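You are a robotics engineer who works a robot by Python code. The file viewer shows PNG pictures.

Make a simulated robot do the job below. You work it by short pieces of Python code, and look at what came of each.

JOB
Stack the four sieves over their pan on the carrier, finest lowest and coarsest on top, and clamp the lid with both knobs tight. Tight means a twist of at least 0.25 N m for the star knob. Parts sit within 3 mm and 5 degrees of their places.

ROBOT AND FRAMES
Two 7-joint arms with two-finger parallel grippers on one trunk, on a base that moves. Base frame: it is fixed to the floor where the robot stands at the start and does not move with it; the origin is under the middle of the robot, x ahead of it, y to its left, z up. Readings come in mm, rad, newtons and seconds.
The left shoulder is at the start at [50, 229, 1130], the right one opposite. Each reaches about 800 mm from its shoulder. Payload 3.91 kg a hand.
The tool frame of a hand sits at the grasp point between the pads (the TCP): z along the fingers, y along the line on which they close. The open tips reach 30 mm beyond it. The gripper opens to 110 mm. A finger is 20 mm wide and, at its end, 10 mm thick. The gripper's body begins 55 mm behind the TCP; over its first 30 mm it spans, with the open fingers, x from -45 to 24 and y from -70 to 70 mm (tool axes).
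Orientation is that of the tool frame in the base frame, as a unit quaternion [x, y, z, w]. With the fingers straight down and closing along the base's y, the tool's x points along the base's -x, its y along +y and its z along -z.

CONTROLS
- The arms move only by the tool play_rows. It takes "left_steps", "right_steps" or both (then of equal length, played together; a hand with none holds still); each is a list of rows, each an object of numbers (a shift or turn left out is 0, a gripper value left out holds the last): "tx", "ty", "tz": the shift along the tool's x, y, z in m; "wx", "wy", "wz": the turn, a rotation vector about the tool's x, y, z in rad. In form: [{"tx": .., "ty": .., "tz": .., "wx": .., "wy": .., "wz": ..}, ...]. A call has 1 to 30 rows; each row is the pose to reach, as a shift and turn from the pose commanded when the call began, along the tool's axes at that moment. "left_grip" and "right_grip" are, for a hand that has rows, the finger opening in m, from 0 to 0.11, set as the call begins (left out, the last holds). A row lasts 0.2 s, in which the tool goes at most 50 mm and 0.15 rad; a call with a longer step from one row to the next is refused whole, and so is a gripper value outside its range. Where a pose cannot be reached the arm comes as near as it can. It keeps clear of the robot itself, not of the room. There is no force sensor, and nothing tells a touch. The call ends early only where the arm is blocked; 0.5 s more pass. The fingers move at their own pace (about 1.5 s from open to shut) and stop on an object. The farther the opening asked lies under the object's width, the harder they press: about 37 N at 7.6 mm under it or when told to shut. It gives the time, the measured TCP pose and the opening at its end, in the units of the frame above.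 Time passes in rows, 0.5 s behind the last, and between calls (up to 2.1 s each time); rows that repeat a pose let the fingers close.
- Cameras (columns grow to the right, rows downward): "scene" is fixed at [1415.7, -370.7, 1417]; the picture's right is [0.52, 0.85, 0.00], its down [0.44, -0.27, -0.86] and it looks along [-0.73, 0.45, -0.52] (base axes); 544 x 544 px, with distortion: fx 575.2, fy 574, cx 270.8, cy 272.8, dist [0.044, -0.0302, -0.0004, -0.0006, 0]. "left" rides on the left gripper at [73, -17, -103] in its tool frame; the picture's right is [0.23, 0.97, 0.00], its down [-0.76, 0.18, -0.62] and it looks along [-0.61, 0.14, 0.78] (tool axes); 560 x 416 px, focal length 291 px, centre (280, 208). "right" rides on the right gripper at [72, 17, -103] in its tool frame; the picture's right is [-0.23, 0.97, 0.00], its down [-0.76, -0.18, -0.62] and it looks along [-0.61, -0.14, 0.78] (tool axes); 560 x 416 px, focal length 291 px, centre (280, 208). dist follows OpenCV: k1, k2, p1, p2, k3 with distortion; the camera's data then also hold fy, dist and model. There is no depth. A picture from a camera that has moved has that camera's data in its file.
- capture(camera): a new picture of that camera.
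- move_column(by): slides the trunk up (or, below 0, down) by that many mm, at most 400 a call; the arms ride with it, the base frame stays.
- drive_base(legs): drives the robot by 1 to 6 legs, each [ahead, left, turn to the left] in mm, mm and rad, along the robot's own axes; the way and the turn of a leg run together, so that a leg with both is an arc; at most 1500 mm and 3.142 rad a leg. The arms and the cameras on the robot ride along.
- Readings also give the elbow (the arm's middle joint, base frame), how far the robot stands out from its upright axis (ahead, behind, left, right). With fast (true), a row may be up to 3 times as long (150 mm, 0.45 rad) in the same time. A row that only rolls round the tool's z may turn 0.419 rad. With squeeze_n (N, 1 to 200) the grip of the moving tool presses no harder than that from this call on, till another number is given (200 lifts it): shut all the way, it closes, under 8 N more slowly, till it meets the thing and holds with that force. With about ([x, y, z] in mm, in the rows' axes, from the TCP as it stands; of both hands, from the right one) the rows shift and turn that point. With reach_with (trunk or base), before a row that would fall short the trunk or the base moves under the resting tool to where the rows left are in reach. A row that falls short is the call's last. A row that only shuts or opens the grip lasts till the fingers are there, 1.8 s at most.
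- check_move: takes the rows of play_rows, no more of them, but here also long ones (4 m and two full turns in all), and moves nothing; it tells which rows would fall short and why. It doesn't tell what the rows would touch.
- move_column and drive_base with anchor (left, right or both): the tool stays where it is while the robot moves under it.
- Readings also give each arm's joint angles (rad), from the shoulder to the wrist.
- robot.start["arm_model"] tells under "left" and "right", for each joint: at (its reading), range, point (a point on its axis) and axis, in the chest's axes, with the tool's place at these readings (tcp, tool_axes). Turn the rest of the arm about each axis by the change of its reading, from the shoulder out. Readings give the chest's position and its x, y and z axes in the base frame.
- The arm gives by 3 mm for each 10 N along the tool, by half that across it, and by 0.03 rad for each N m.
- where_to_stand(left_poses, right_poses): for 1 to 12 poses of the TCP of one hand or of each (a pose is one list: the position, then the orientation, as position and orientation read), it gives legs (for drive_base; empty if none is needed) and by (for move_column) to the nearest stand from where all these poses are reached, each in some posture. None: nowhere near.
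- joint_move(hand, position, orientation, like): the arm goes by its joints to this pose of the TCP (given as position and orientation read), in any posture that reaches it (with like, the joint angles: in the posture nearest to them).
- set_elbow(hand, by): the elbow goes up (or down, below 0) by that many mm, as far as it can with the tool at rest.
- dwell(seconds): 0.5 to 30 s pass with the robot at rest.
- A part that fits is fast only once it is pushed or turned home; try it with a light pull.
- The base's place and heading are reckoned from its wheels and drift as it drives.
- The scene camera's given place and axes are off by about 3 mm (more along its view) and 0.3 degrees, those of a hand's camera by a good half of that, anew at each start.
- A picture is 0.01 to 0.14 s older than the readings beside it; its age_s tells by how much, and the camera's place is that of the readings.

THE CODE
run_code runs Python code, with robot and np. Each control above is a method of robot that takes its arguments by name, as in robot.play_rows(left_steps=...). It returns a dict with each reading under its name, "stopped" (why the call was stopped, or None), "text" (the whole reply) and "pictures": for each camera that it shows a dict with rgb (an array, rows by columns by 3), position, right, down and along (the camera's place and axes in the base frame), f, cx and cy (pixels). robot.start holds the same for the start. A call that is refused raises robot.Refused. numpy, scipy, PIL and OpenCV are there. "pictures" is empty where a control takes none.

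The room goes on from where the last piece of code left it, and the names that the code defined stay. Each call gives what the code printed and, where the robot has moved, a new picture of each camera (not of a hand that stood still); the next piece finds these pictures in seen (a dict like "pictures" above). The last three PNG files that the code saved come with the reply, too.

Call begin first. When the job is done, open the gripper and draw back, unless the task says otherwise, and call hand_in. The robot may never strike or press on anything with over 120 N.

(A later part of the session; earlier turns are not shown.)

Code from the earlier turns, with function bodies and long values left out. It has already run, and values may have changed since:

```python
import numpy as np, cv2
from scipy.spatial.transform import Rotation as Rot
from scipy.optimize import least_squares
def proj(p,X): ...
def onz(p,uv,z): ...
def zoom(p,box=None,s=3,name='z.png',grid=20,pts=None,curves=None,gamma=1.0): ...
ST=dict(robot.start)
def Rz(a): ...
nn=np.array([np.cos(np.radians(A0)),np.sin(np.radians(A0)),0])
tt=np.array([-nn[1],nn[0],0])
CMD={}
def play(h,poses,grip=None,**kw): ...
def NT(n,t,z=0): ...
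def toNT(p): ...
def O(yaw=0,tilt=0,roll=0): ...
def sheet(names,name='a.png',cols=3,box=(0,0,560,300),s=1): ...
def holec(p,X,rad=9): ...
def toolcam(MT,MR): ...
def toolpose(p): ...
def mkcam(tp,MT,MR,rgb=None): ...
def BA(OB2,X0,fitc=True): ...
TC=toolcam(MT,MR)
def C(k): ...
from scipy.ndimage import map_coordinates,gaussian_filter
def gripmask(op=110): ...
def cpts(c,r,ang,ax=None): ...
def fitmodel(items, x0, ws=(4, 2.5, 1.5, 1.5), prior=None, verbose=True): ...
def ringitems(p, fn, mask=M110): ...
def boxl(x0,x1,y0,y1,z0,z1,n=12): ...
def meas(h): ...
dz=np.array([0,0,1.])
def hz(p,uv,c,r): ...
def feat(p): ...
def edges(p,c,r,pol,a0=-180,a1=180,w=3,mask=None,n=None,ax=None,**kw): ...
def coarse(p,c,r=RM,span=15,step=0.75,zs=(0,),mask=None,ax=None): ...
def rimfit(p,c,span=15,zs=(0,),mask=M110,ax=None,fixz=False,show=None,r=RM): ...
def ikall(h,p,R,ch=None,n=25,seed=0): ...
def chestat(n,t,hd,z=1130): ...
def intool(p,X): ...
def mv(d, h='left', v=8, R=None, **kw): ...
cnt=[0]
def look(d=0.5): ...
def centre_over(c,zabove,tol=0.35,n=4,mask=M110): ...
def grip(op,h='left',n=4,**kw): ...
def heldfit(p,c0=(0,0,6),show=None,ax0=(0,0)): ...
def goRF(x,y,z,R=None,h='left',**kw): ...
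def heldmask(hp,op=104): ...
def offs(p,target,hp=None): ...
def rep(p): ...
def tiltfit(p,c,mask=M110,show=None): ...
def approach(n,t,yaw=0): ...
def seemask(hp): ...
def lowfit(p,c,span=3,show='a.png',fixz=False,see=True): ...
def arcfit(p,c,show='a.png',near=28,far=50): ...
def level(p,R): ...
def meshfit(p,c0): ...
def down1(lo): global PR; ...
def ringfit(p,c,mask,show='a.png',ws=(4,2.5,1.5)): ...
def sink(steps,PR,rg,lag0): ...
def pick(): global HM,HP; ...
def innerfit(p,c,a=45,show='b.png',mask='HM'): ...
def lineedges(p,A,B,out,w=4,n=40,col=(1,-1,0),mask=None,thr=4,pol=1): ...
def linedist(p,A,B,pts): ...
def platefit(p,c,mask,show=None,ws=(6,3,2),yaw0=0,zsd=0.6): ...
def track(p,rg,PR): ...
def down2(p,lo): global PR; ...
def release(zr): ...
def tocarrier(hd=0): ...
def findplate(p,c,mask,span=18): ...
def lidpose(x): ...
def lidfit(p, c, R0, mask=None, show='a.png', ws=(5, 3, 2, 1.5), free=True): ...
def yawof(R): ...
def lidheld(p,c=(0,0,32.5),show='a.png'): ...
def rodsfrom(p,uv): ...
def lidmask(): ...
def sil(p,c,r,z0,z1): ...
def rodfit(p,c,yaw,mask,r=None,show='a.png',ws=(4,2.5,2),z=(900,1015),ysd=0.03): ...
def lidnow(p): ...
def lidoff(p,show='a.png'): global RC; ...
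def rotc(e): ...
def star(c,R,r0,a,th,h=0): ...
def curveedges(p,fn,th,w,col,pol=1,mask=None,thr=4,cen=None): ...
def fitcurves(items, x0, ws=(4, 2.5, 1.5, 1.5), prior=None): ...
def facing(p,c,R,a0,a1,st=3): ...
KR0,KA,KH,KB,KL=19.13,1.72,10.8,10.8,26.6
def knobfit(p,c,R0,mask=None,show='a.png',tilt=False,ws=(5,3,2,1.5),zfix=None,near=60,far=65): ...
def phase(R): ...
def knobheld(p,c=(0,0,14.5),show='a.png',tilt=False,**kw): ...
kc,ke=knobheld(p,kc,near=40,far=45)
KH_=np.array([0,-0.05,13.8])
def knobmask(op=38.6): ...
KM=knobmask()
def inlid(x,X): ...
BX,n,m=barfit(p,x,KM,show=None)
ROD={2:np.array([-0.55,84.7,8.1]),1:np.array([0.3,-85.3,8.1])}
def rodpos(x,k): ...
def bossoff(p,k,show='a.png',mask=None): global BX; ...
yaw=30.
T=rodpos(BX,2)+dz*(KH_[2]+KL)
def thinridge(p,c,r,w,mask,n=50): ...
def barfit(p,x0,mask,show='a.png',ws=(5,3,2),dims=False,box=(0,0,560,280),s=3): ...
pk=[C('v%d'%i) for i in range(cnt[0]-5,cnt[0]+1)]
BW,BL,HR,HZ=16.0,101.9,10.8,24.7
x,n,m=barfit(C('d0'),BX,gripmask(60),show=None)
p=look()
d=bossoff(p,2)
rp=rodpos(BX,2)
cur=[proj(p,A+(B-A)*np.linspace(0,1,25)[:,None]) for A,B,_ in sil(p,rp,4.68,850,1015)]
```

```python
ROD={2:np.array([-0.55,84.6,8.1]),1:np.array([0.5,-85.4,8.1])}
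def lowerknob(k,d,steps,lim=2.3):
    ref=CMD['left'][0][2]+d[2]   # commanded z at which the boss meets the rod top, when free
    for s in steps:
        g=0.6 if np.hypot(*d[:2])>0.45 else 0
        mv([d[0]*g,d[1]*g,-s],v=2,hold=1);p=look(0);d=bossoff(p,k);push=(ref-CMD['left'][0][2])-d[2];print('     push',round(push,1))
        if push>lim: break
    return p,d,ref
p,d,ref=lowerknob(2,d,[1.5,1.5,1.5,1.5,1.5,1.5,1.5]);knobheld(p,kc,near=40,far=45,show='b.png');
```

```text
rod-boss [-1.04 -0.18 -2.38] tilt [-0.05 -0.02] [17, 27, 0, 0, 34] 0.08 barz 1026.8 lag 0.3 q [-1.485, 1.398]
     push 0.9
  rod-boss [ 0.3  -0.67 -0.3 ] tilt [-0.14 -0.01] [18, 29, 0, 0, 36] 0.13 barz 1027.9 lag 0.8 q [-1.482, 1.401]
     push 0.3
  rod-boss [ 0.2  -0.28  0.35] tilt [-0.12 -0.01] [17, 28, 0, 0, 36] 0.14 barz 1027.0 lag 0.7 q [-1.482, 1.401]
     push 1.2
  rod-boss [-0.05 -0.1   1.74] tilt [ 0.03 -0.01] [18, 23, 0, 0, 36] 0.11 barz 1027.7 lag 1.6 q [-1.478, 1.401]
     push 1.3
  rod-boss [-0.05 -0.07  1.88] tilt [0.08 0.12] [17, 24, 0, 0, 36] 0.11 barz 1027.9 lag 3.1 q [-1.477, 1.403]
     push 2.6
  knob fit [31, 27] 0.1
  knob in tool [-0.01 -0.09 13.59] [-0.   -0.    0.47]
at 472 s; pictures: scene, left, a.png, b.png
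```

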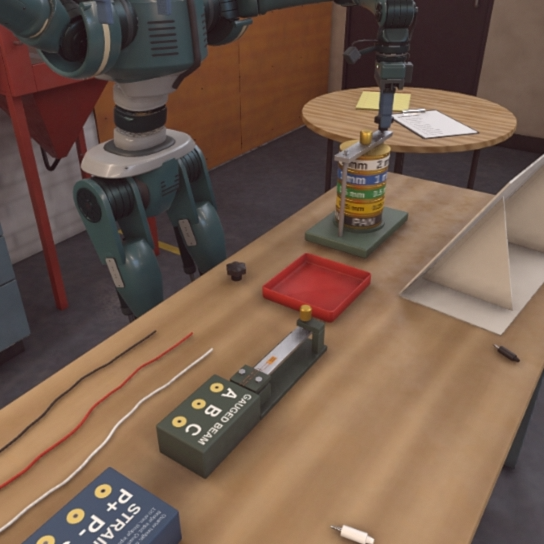

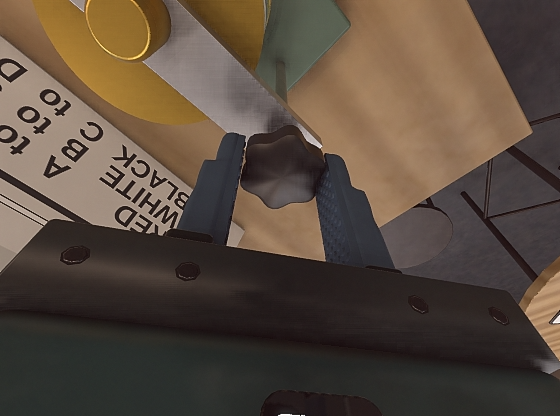

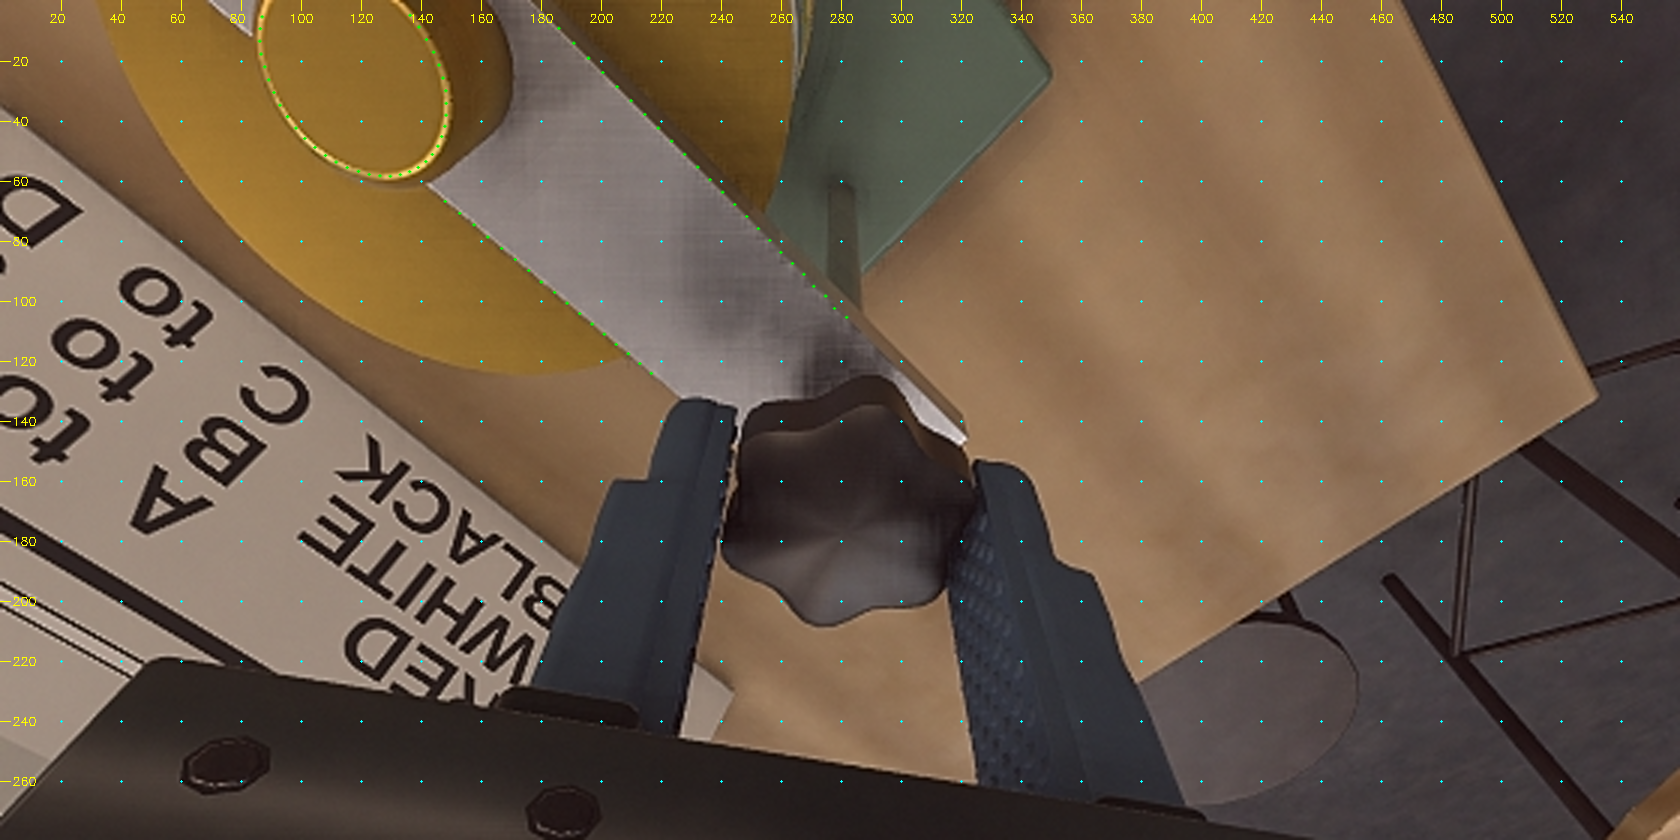

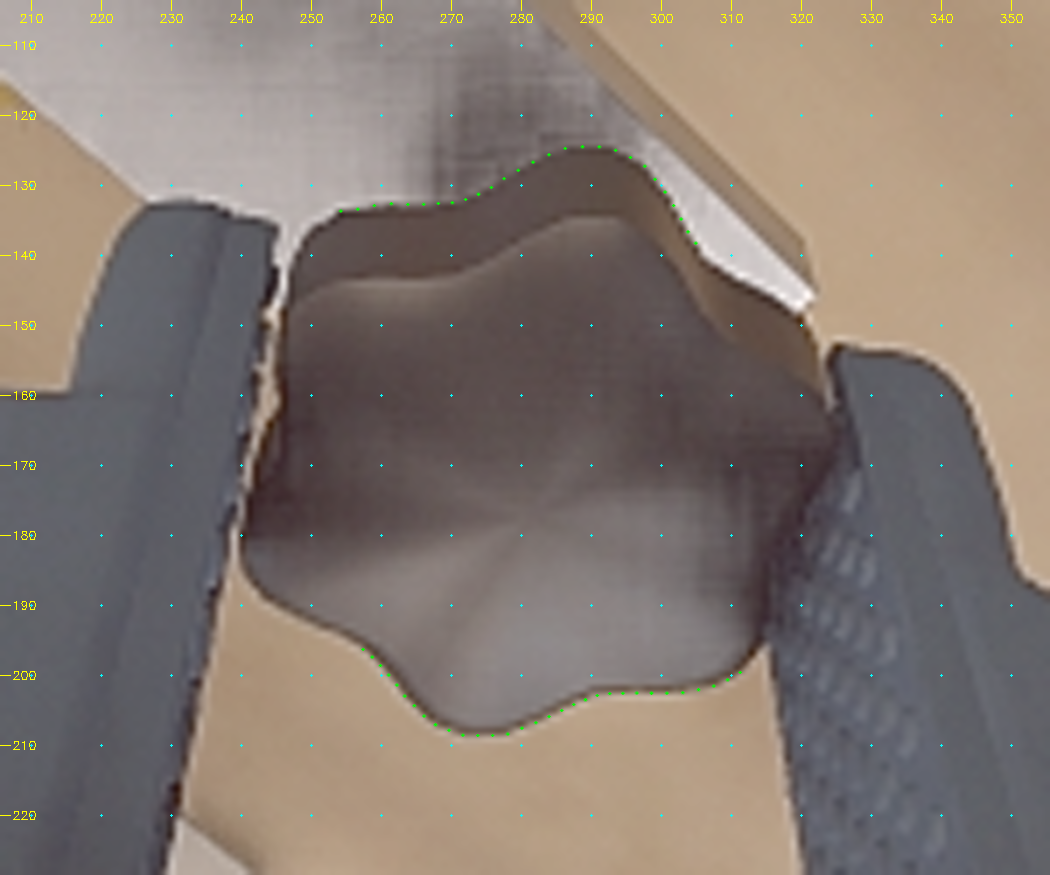

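```python
def turn(deg,dzz=0,rate=0.2,hold=1,**kw):
    p0,R0=CMD['left'];n=max(int(np.ceil(abs(np.radians(deg))/rate)),1)
    ps=[(p0+dz*dzz*(i+1)/n,R0@Rz(deg*(i+1)/n)) for i in range(n)]   # +deg about tool z = clockwise from above
    # rows may not pass half a turn in one call
    k=max(int(2.6/ (abs(np.radians(deg))/n)),1)
    for i in range(0,n,k): r=play('left',ps[i:i+k]+([ps[-1]]*hold if i+k>=n else []),**kw)
    return r
def tlag(p): return np.degrees(Rot.from_matrix(p['tp'][1].T@CMD['left'][1]).as_rotvec())
TOT=0
print(tlag(p))
for i in range(4):
    turn(30,rate=0.14);TOT+=30;p=look(0);print(TOT,'lag deg',tlag(p),'z',round(p['tp'][0][2],1),'open',ST['left_opening']);d=bossoff(p,2)
    if tlag(p)[2]>1.5: break
knobheld(p,kc,near=40,far=45,show='b.png');
```

```text
[-0.09  0.13 -0.23]
30 lag deg [ 0.13  0.08 -0.08] z 1074.3 open 38.6
  rod-boss [-0.21  0.11  2.31] tilt [-0.06  0.04] [24, 56, 2, 0, 48] 0.09 barz 1028.1 lag 2.9 q [-1.487, 0.88]
60 lag deg [-0.02  0.07 -0.16] z 1074.0 open 38.6
  rod-boss [-0.39  0.32  2.61] tilt [0.12 0.01] [12, 71, 6, 0, 40] 0.11 barz 1028.1 lag 2.6 q [-1.491, 0.358]
90 lag deg [ 0.07  0.05 -0.34] z 1073.8 open 38.6
  rod-boss [-0.52  0.62  2.96] tilt [0.08 0.04] [5, 11, 12, 0, 0] 0.02 barz 1028.3 lag 2.4 q [-1.497, -0.168]
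120 lag deg [ 0.06  0.02 -0.43] z 1073.9 open 38.6
  rod-boss [-0.34  0.85  3.21] tilt [0.09 0.02] [14, 12, 24, 0, 0] 0.05 barz 1028.6 lag 2.5 q [-1.503, -0.689]
  knob fit [31, 27] 0.1
  knob in tool [ 0.01 -0.11 13.57] [-0.   -0.    0.55]
at 477 s; pictures: scene, left, a.png, b.png
```

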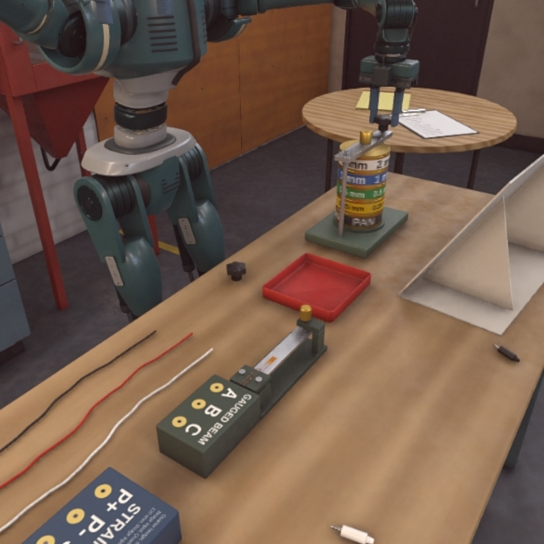

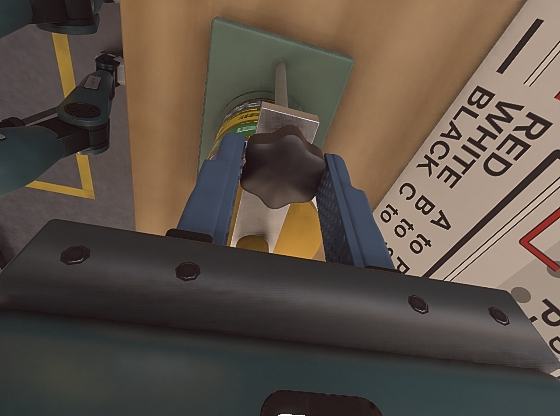

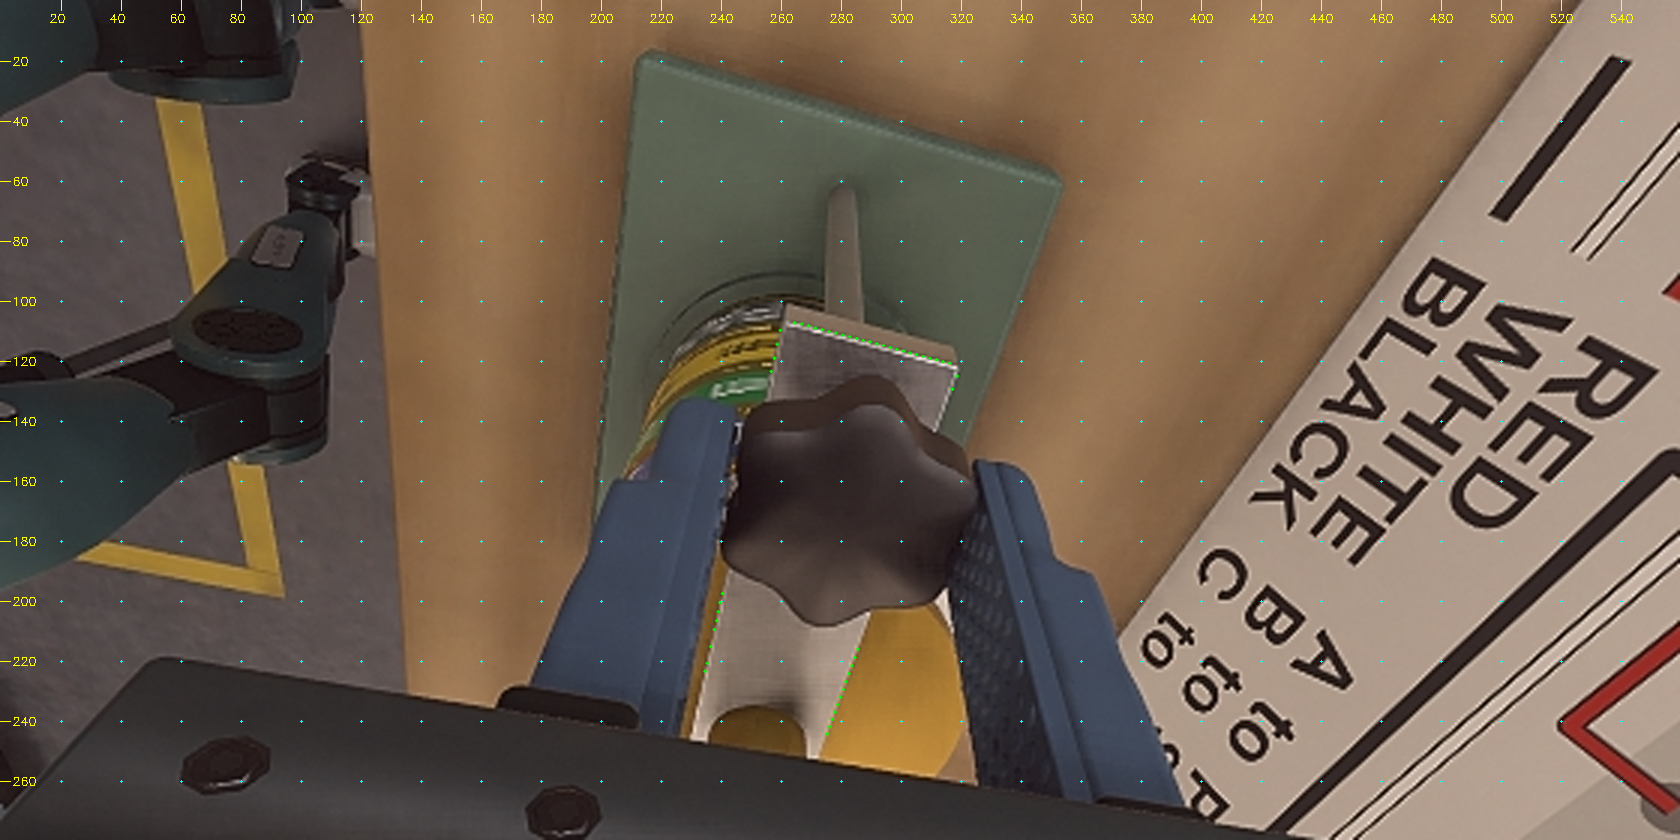

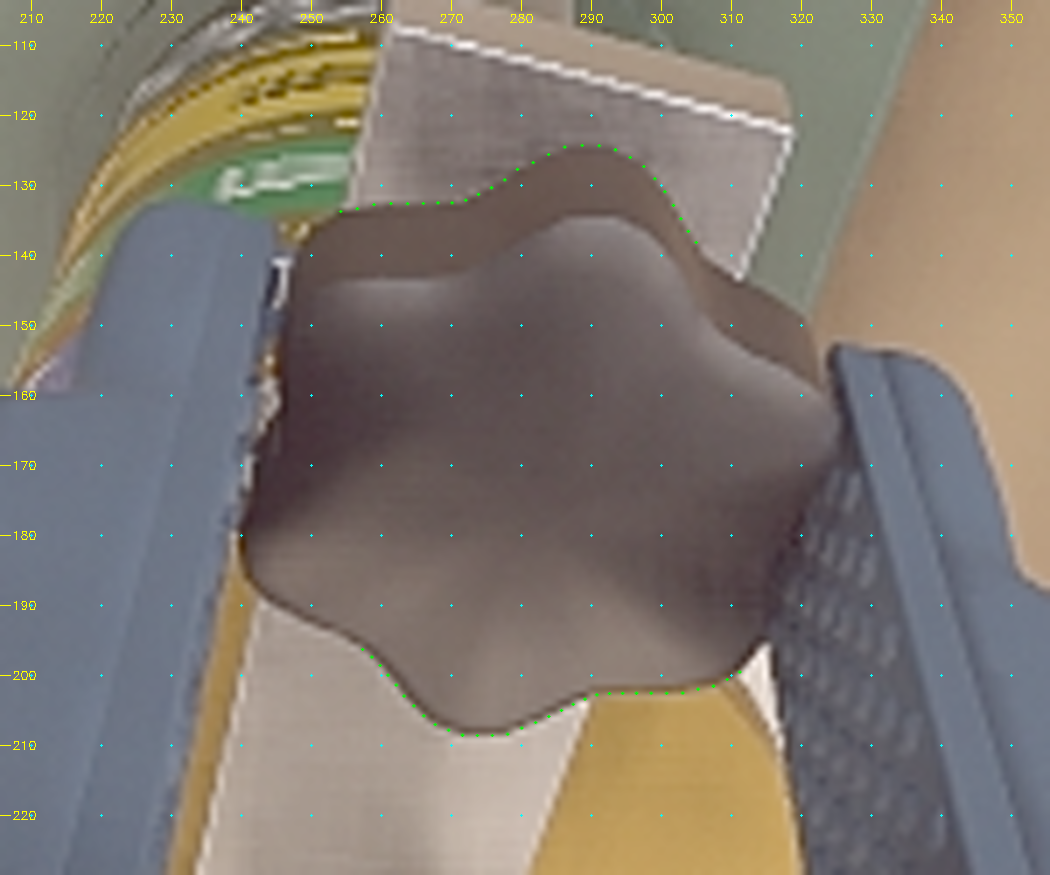

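```python
for i in range(4):
    turn(30,-0.2,rate=0.14);TOT+=30;p=look(0);print(TOT,'lag deg',tlag(p),'z',round(p['tp'][0][2],1),'open',ST['left_opening']);d=bossoff(p,2)
    if tlag(p)[2]>1.5: break
print('pull test')
for s in(2,2):
    mv([0,0,s],v=2,hold=1);p=look(0);d=bossoff(p,2)
knobheld(p,kc,near=40,far=45,show='b.png');
```

```text
150 lag deg [-0.01 -0.07 -0.24] z 1073.6 open 38.6
  rod-boss [0.14 0.89 3.51] tilt [ 0.   -0.02] [4, 14, 24, 0, 0] 0.05 barz 1028.6 lag 2.3 q [-1.522, -1.21]
180 lag deg [-0.02  0.08 -0.27] z 1074.4 open 38.6
  rod-boss [1.78 0.64 2.49] tilt [ 0.09 -0.12] [42, 0, 16, 0, 0] 0.23 barz 1028.4 lag 3.4 q [-1.522, -1.735]
210 lag deg [-0.1   0.12 -0.35] z 1073.8 open 38.6
  rod-boss [0.6  0.51 3.55] tilt [-0.02 -0.16] [74, 31, 8, 12, 43] 0.32 barz 1028.9 lag 3.0 q [-1.525, -2.258]
240 lag deg [-0.16  0.04 -0.26] z 1074.3 open 38.6
  rod-boss [-0.05 -1.56  2.47] tilt [-0.08  0.01] [58, 26, 0, 0, 47] 0.16 barz 1028.2 lag 3.6 q [-1.539, -2.779]
pull test
  rod-boss [-0.04 -1.49  2.52] tilt [-0.05 -0.1 ] [58, 25, 0, 0, 48] 0.15 barz 1028.3 lag 1.7 q [-1.541, -2.78]
  rod-boss [-0.05 -1.5   2.49] tilt [-0.05 -0.11] [58, 26, 0, 0, 48] 0.15 barz 1028.3 lag -0.3 q [-1.541, -2.779]
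  knob fit [31, 27] 0.08
  knob in tool [-0.08 -0.06 13.8 ] [-0.   -0.    0.55]
at 483 s; pictures: scene, left, a.png, b.png
```

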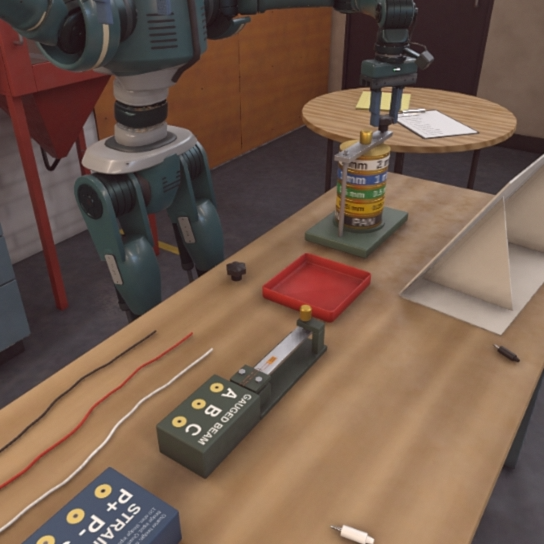

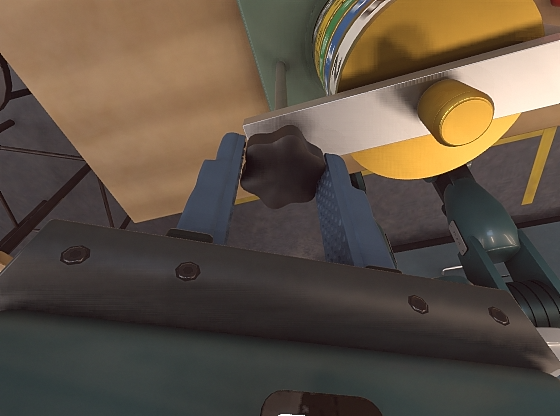

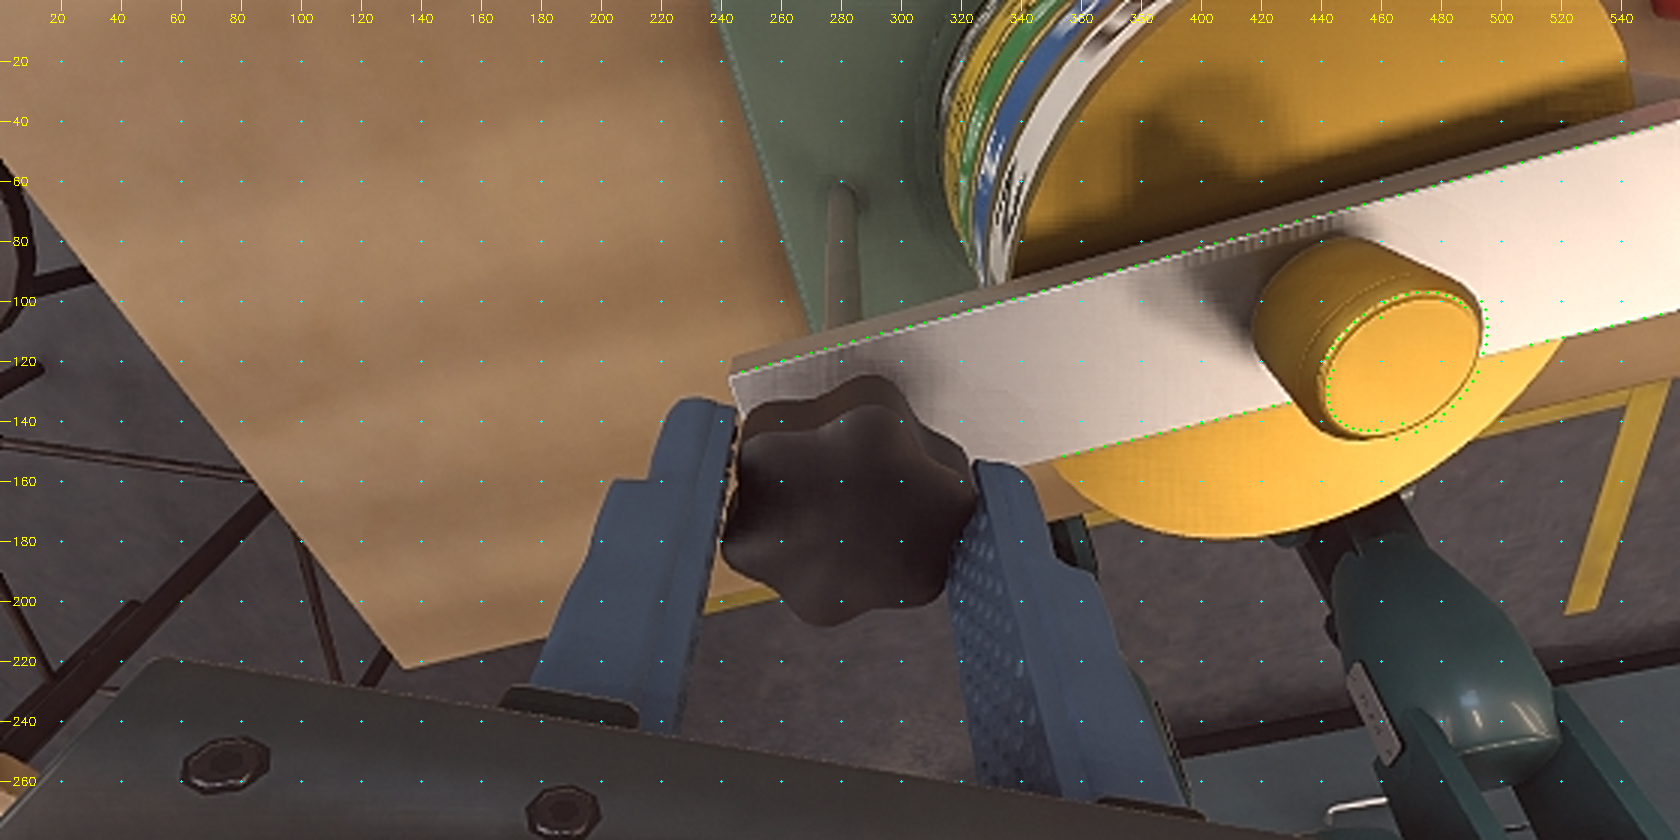

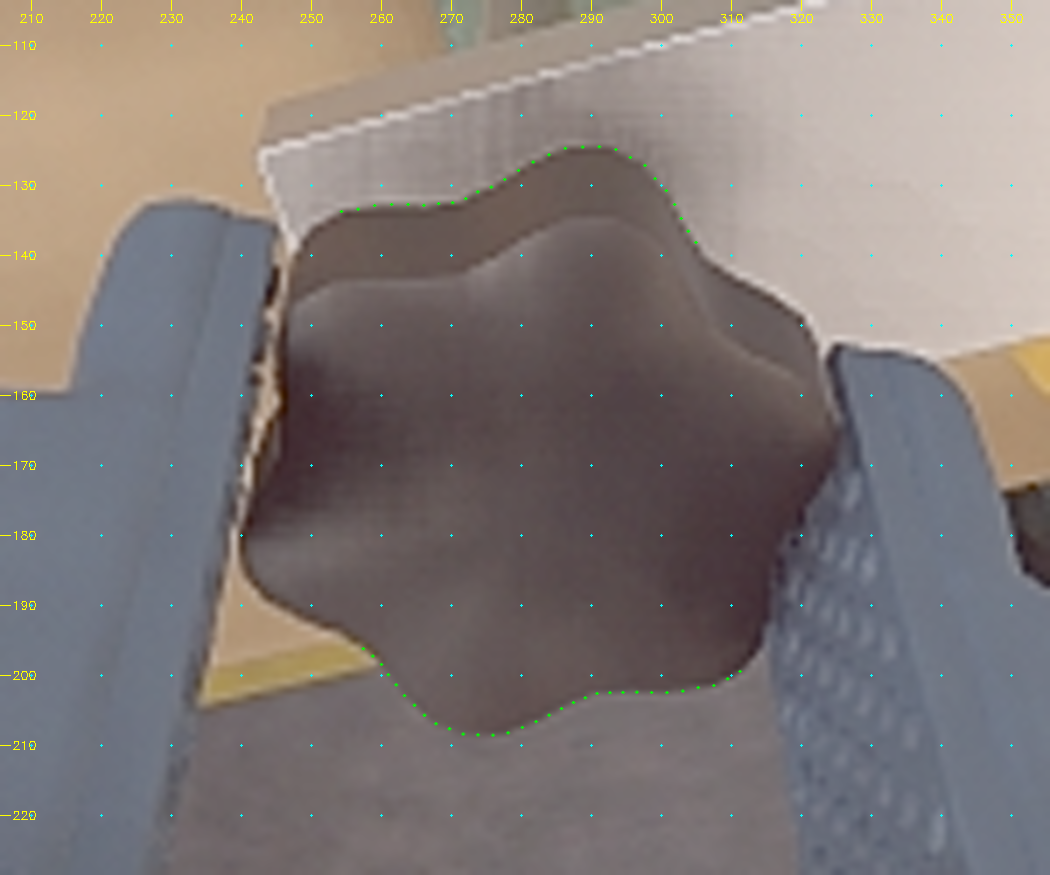

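```python
for s in(1,1):
    mv([0,0,s],v=2,hold=1);p=look(0);d=bossoff(p,2)
knobheld(p,kc,near=40,far=45,show='b.png');
```

```text
rod-boss [-0.04 -1.47  2.49] tilt [-0.05 -0.1 ] [58, 25, 0, 0, 47] 0.15 barz 1028.3 lag -1.4 q [-1.541, -2.777]
  rod-boss [-0.01 -1.44  2.51] tilt [-0.05 -0.11] [58, 26, 0, 0, 48] 0.15 barz 1028.3 lag -2.3 q [-1.543, -2.777]
  knob fit [31, 27] 0.09
  knob in tool [-0.07 -0.06 13.77] [-0.   -0.    0.55]
at 484 s; pictures: scene, a.png, b.png
```

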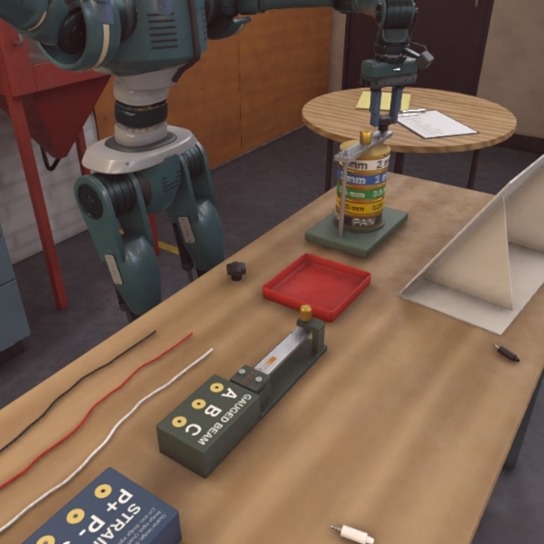

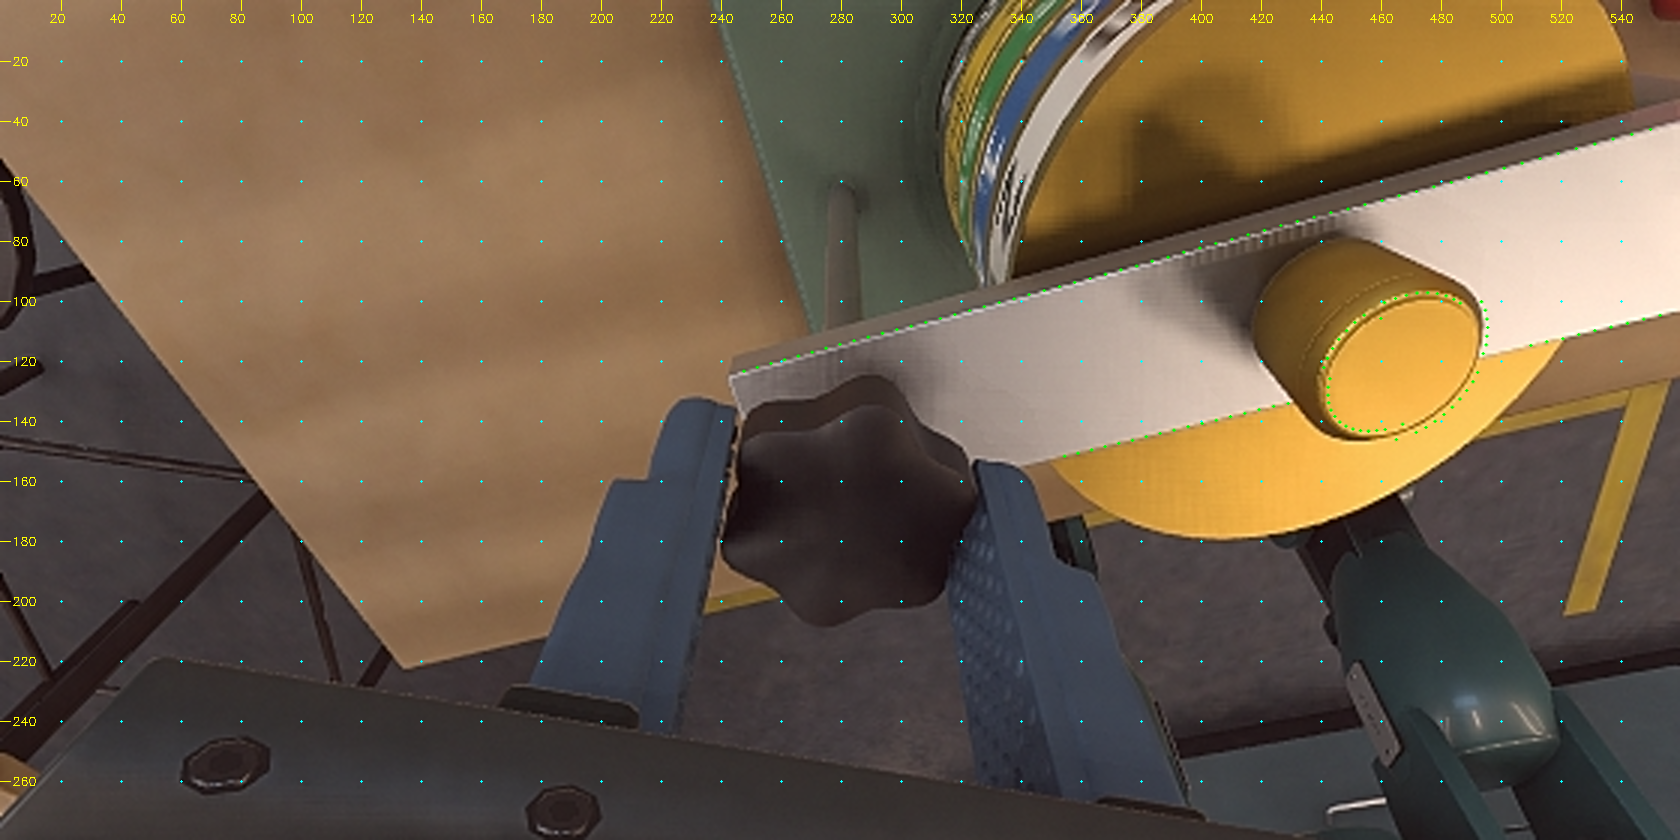

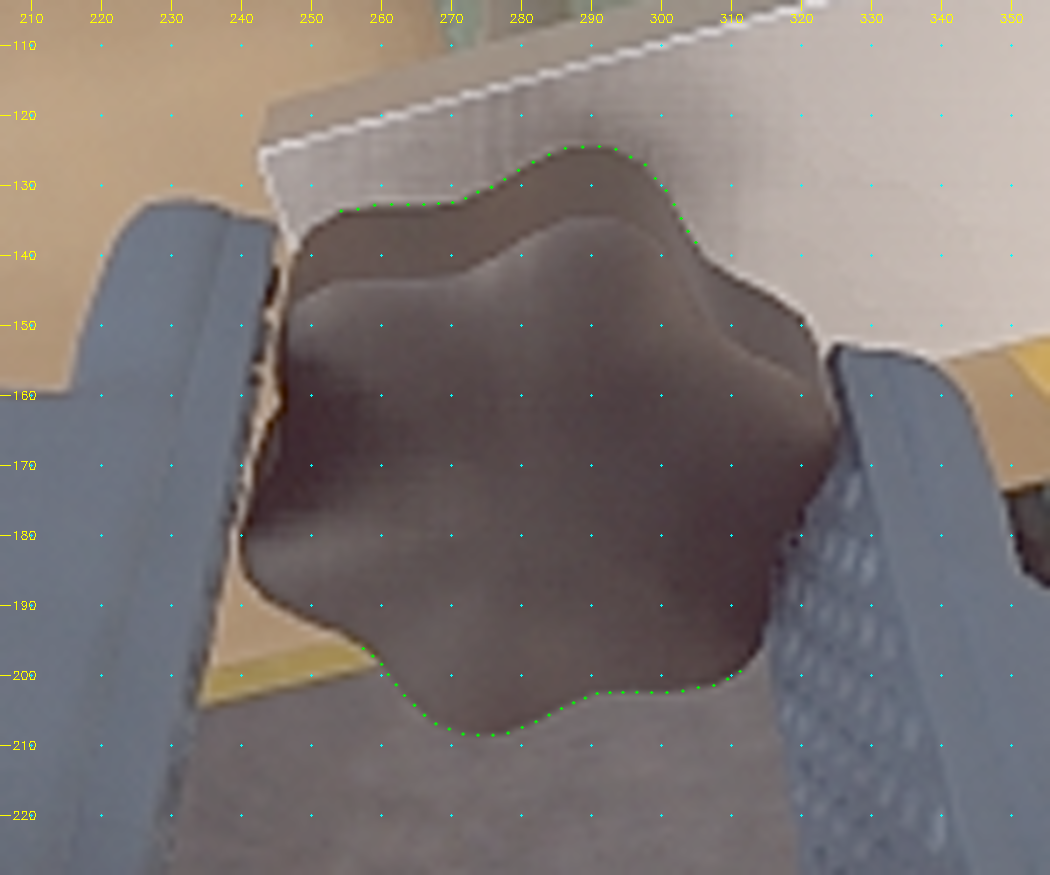

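```python
mv([0,0,-3],v=2,hold=1);grip(62,n=4)
turn(-300,rate=0.3,hold=2);p=look();print(ST['left_joint angles']);kc2,ke=knobheld(p,(0,0,13.8),show='b.png');d=bossoff(p,2,mask=knobmask(62))
```

```text
opening 62.3
[1.566, 0.712, -1.595, 1.595, 1.567, -1.545, 2.457]
  knob fit [44, 41] 0.07
  knob in tool [-0.76 -0.51 14.38] [0.   0.   0.27]
  rod-boss [ 0.4  -1.06  1.59] tilt [-0.06 -0.09] [23, 23, 0, 0, 0] 0.11 barz 1027.5 lag 0.8 q [-1.545, 2.457]
at 491 s; pictures: scene, left, b.png, a.png
```

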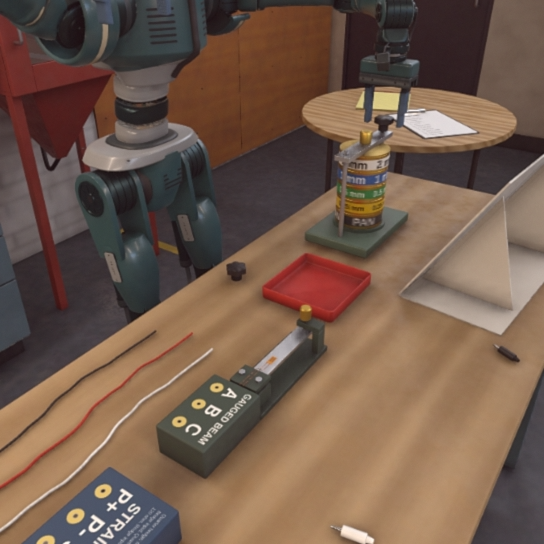

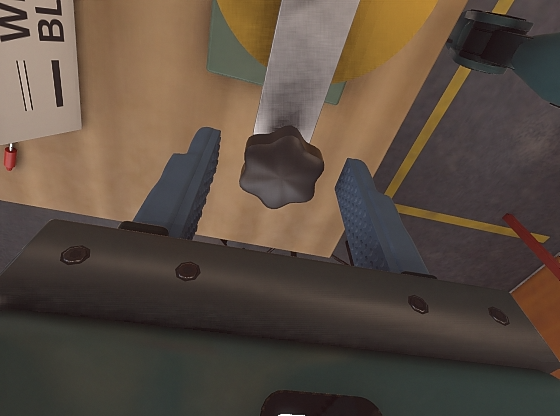

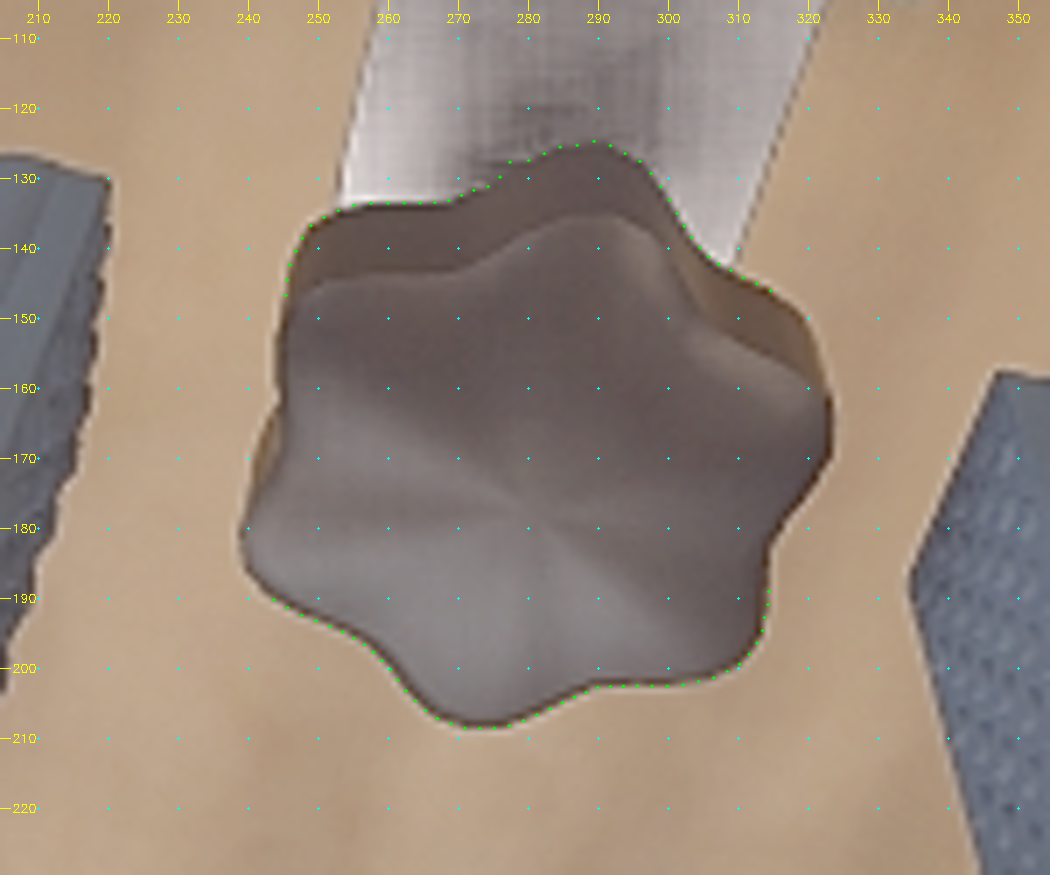

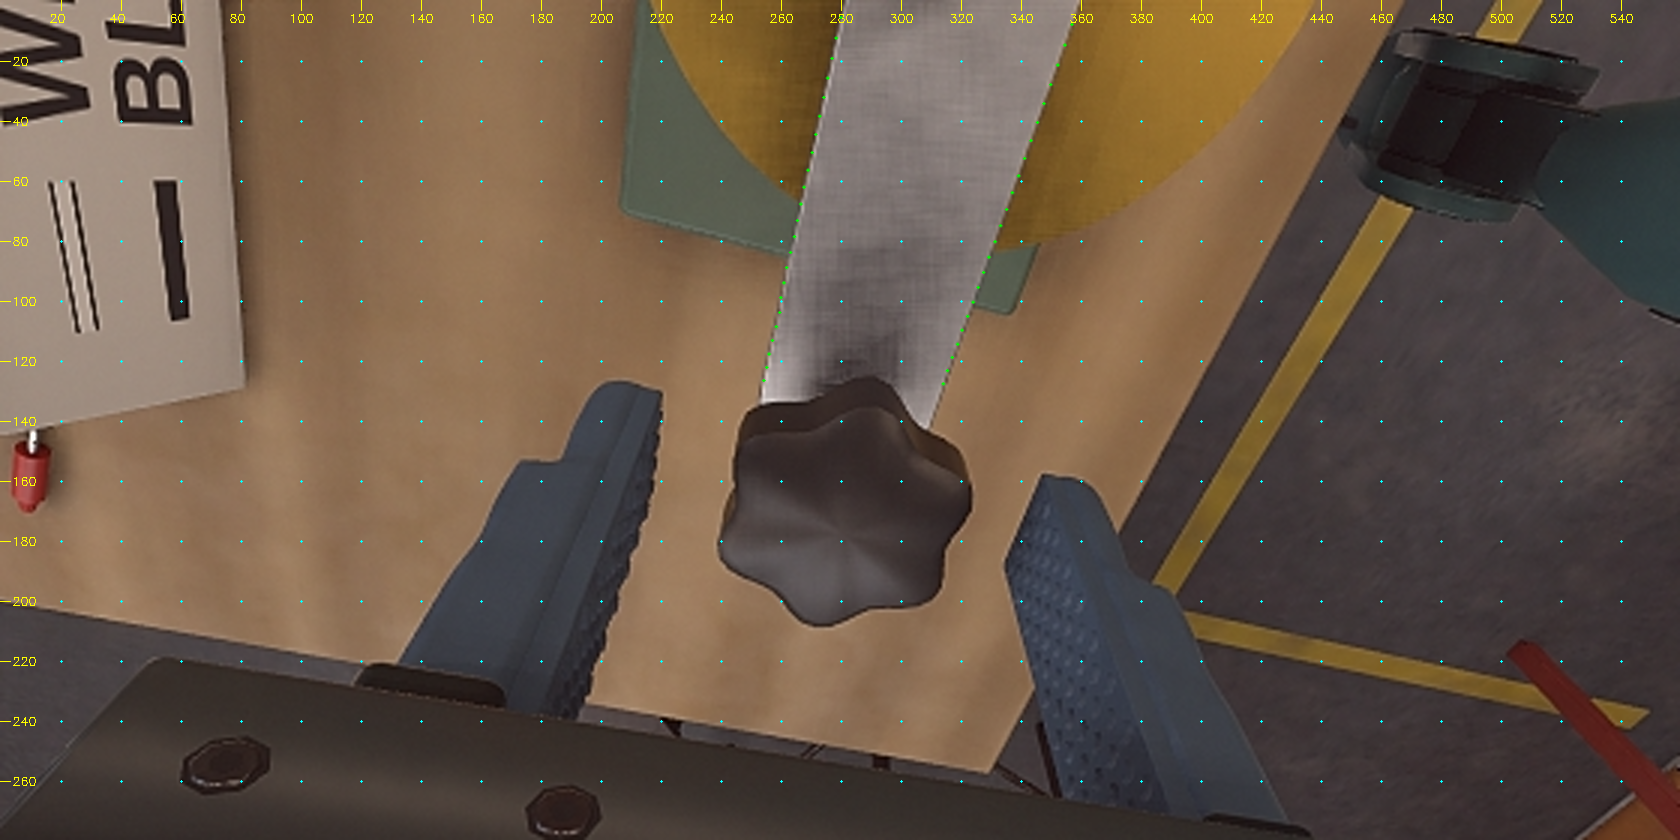

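```python
def recentre(p,sq=15):
    for i in range(3):
        kc2,ke=knobheld(p,(0,0,13.8),show='b.png')
        if np.hypot(*kc2[:2])<0.55 and abs(kc2[2]-14)<1 and abs(ke[2])<1.5: break
        R=p['tp'][1];mv(R@(kc2-[0,0,14])*0.8,R=CMD['left'][1]@Rz(ke[2] if abs(ke[2])>1 else 0),hold=1);p=look(0)
    z0=p['tp'][0][2]-CMD['left'][0][2]
    grip(0,n=7,squeeze_n=sq);return look(0),z0
def stroke(k,n=10,step=30,pitch=1.5,watch=(),lim=0.7):
    global TOT
    p=look(0);l0=tlag(p)[2];o0=ST['left_opening']
    for i in range(n):
        turn(step,-pitch*step/360,rate=0.18);TOT+=step;p=look(0);lg=tlag(p)[2]
        q_=dict(TC);q_['rgb']=p['rgb']
        print(TOT,'lag',round(lg,2),'z',round(p['tp'][0][2],1),'zlag',round(p['tp'][0][2]-CMD['left'][0][2],1),'open',ST['left_opening'],'q7',ST['left_joint angles'][6])
        if i in watch: bossoff(p,k)
        if lg>lim or abs(ST['left_opening']-o0)>0.4: print('resistance');return p,True
    return p,False
p,z0=recentre(p);p,hit=stroke(2,watch=(1,2));knobheld(p,kc,near=40,far=45,show='b.png');
```

```text
knob fit [44, 41] 0.07
  knob in tool [-0.76 -0.51 14.38] [0.   0.   0.27]
  knob fit [44, 41] 0.08
  knob in tool [ 0.31 -0.25 14.51] [ 0.   -0.    0.14]
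opening 38.4
270 lag -0.23 z 1074.0 zlag 0.8 open 38.4 q7 1.929
300 lag -0.23 z 1073.9 zlag 0.8 open 38.4 q7 1.407
  rod-boss [-0.87 -0.58  2.44] tilt [-0.12  0.07] [18, 26, 0, 0, 34] 0.07 barz 1027.8 lag 0.8 q [-1.562, 1.407]
330 lag -0.27 z 1073.5 zlag 0.6 open 38.4 q7 0.88
  rod-boss [-1.1   0.08  2.9 ] tilt [0.01 0.03] [24, 55, 2, 0, 46] 0.08 barz 1027.9 lag 0.6 q [-1.571, 0.88]
360 lag -0.48 z 1072.7 zlag -0.1 open 38.4 q7 0.356
390 lag -0.52 z 1073.1 zlag 0.4 open 38.4 q7 -0.168
420 lag -0.44 z 1073.6 zlag 1.0 open 38.4 q7 -0.691
450 lag -0.64 z 1073.2 zlag 0.8 open 38.4 q7 -1.218
480 lag -0.54 z 1073.0 zlag 0.7 open 38.2 q7 -1.742
510 lag -0.54 z 1072.8 zlag 0.6 open 38.2 q7 -2.264
540 lag -0.24 z 1073.2 zlag 1.2 open 38.2 q7 -2.782
  knob fit [31, 27] 0.09
  knob in tool [ 0.53 -0.03 14.65] [ 0.  -0.   0.8]
at 504 s; pictures: scene, left, a.png, b.png
```

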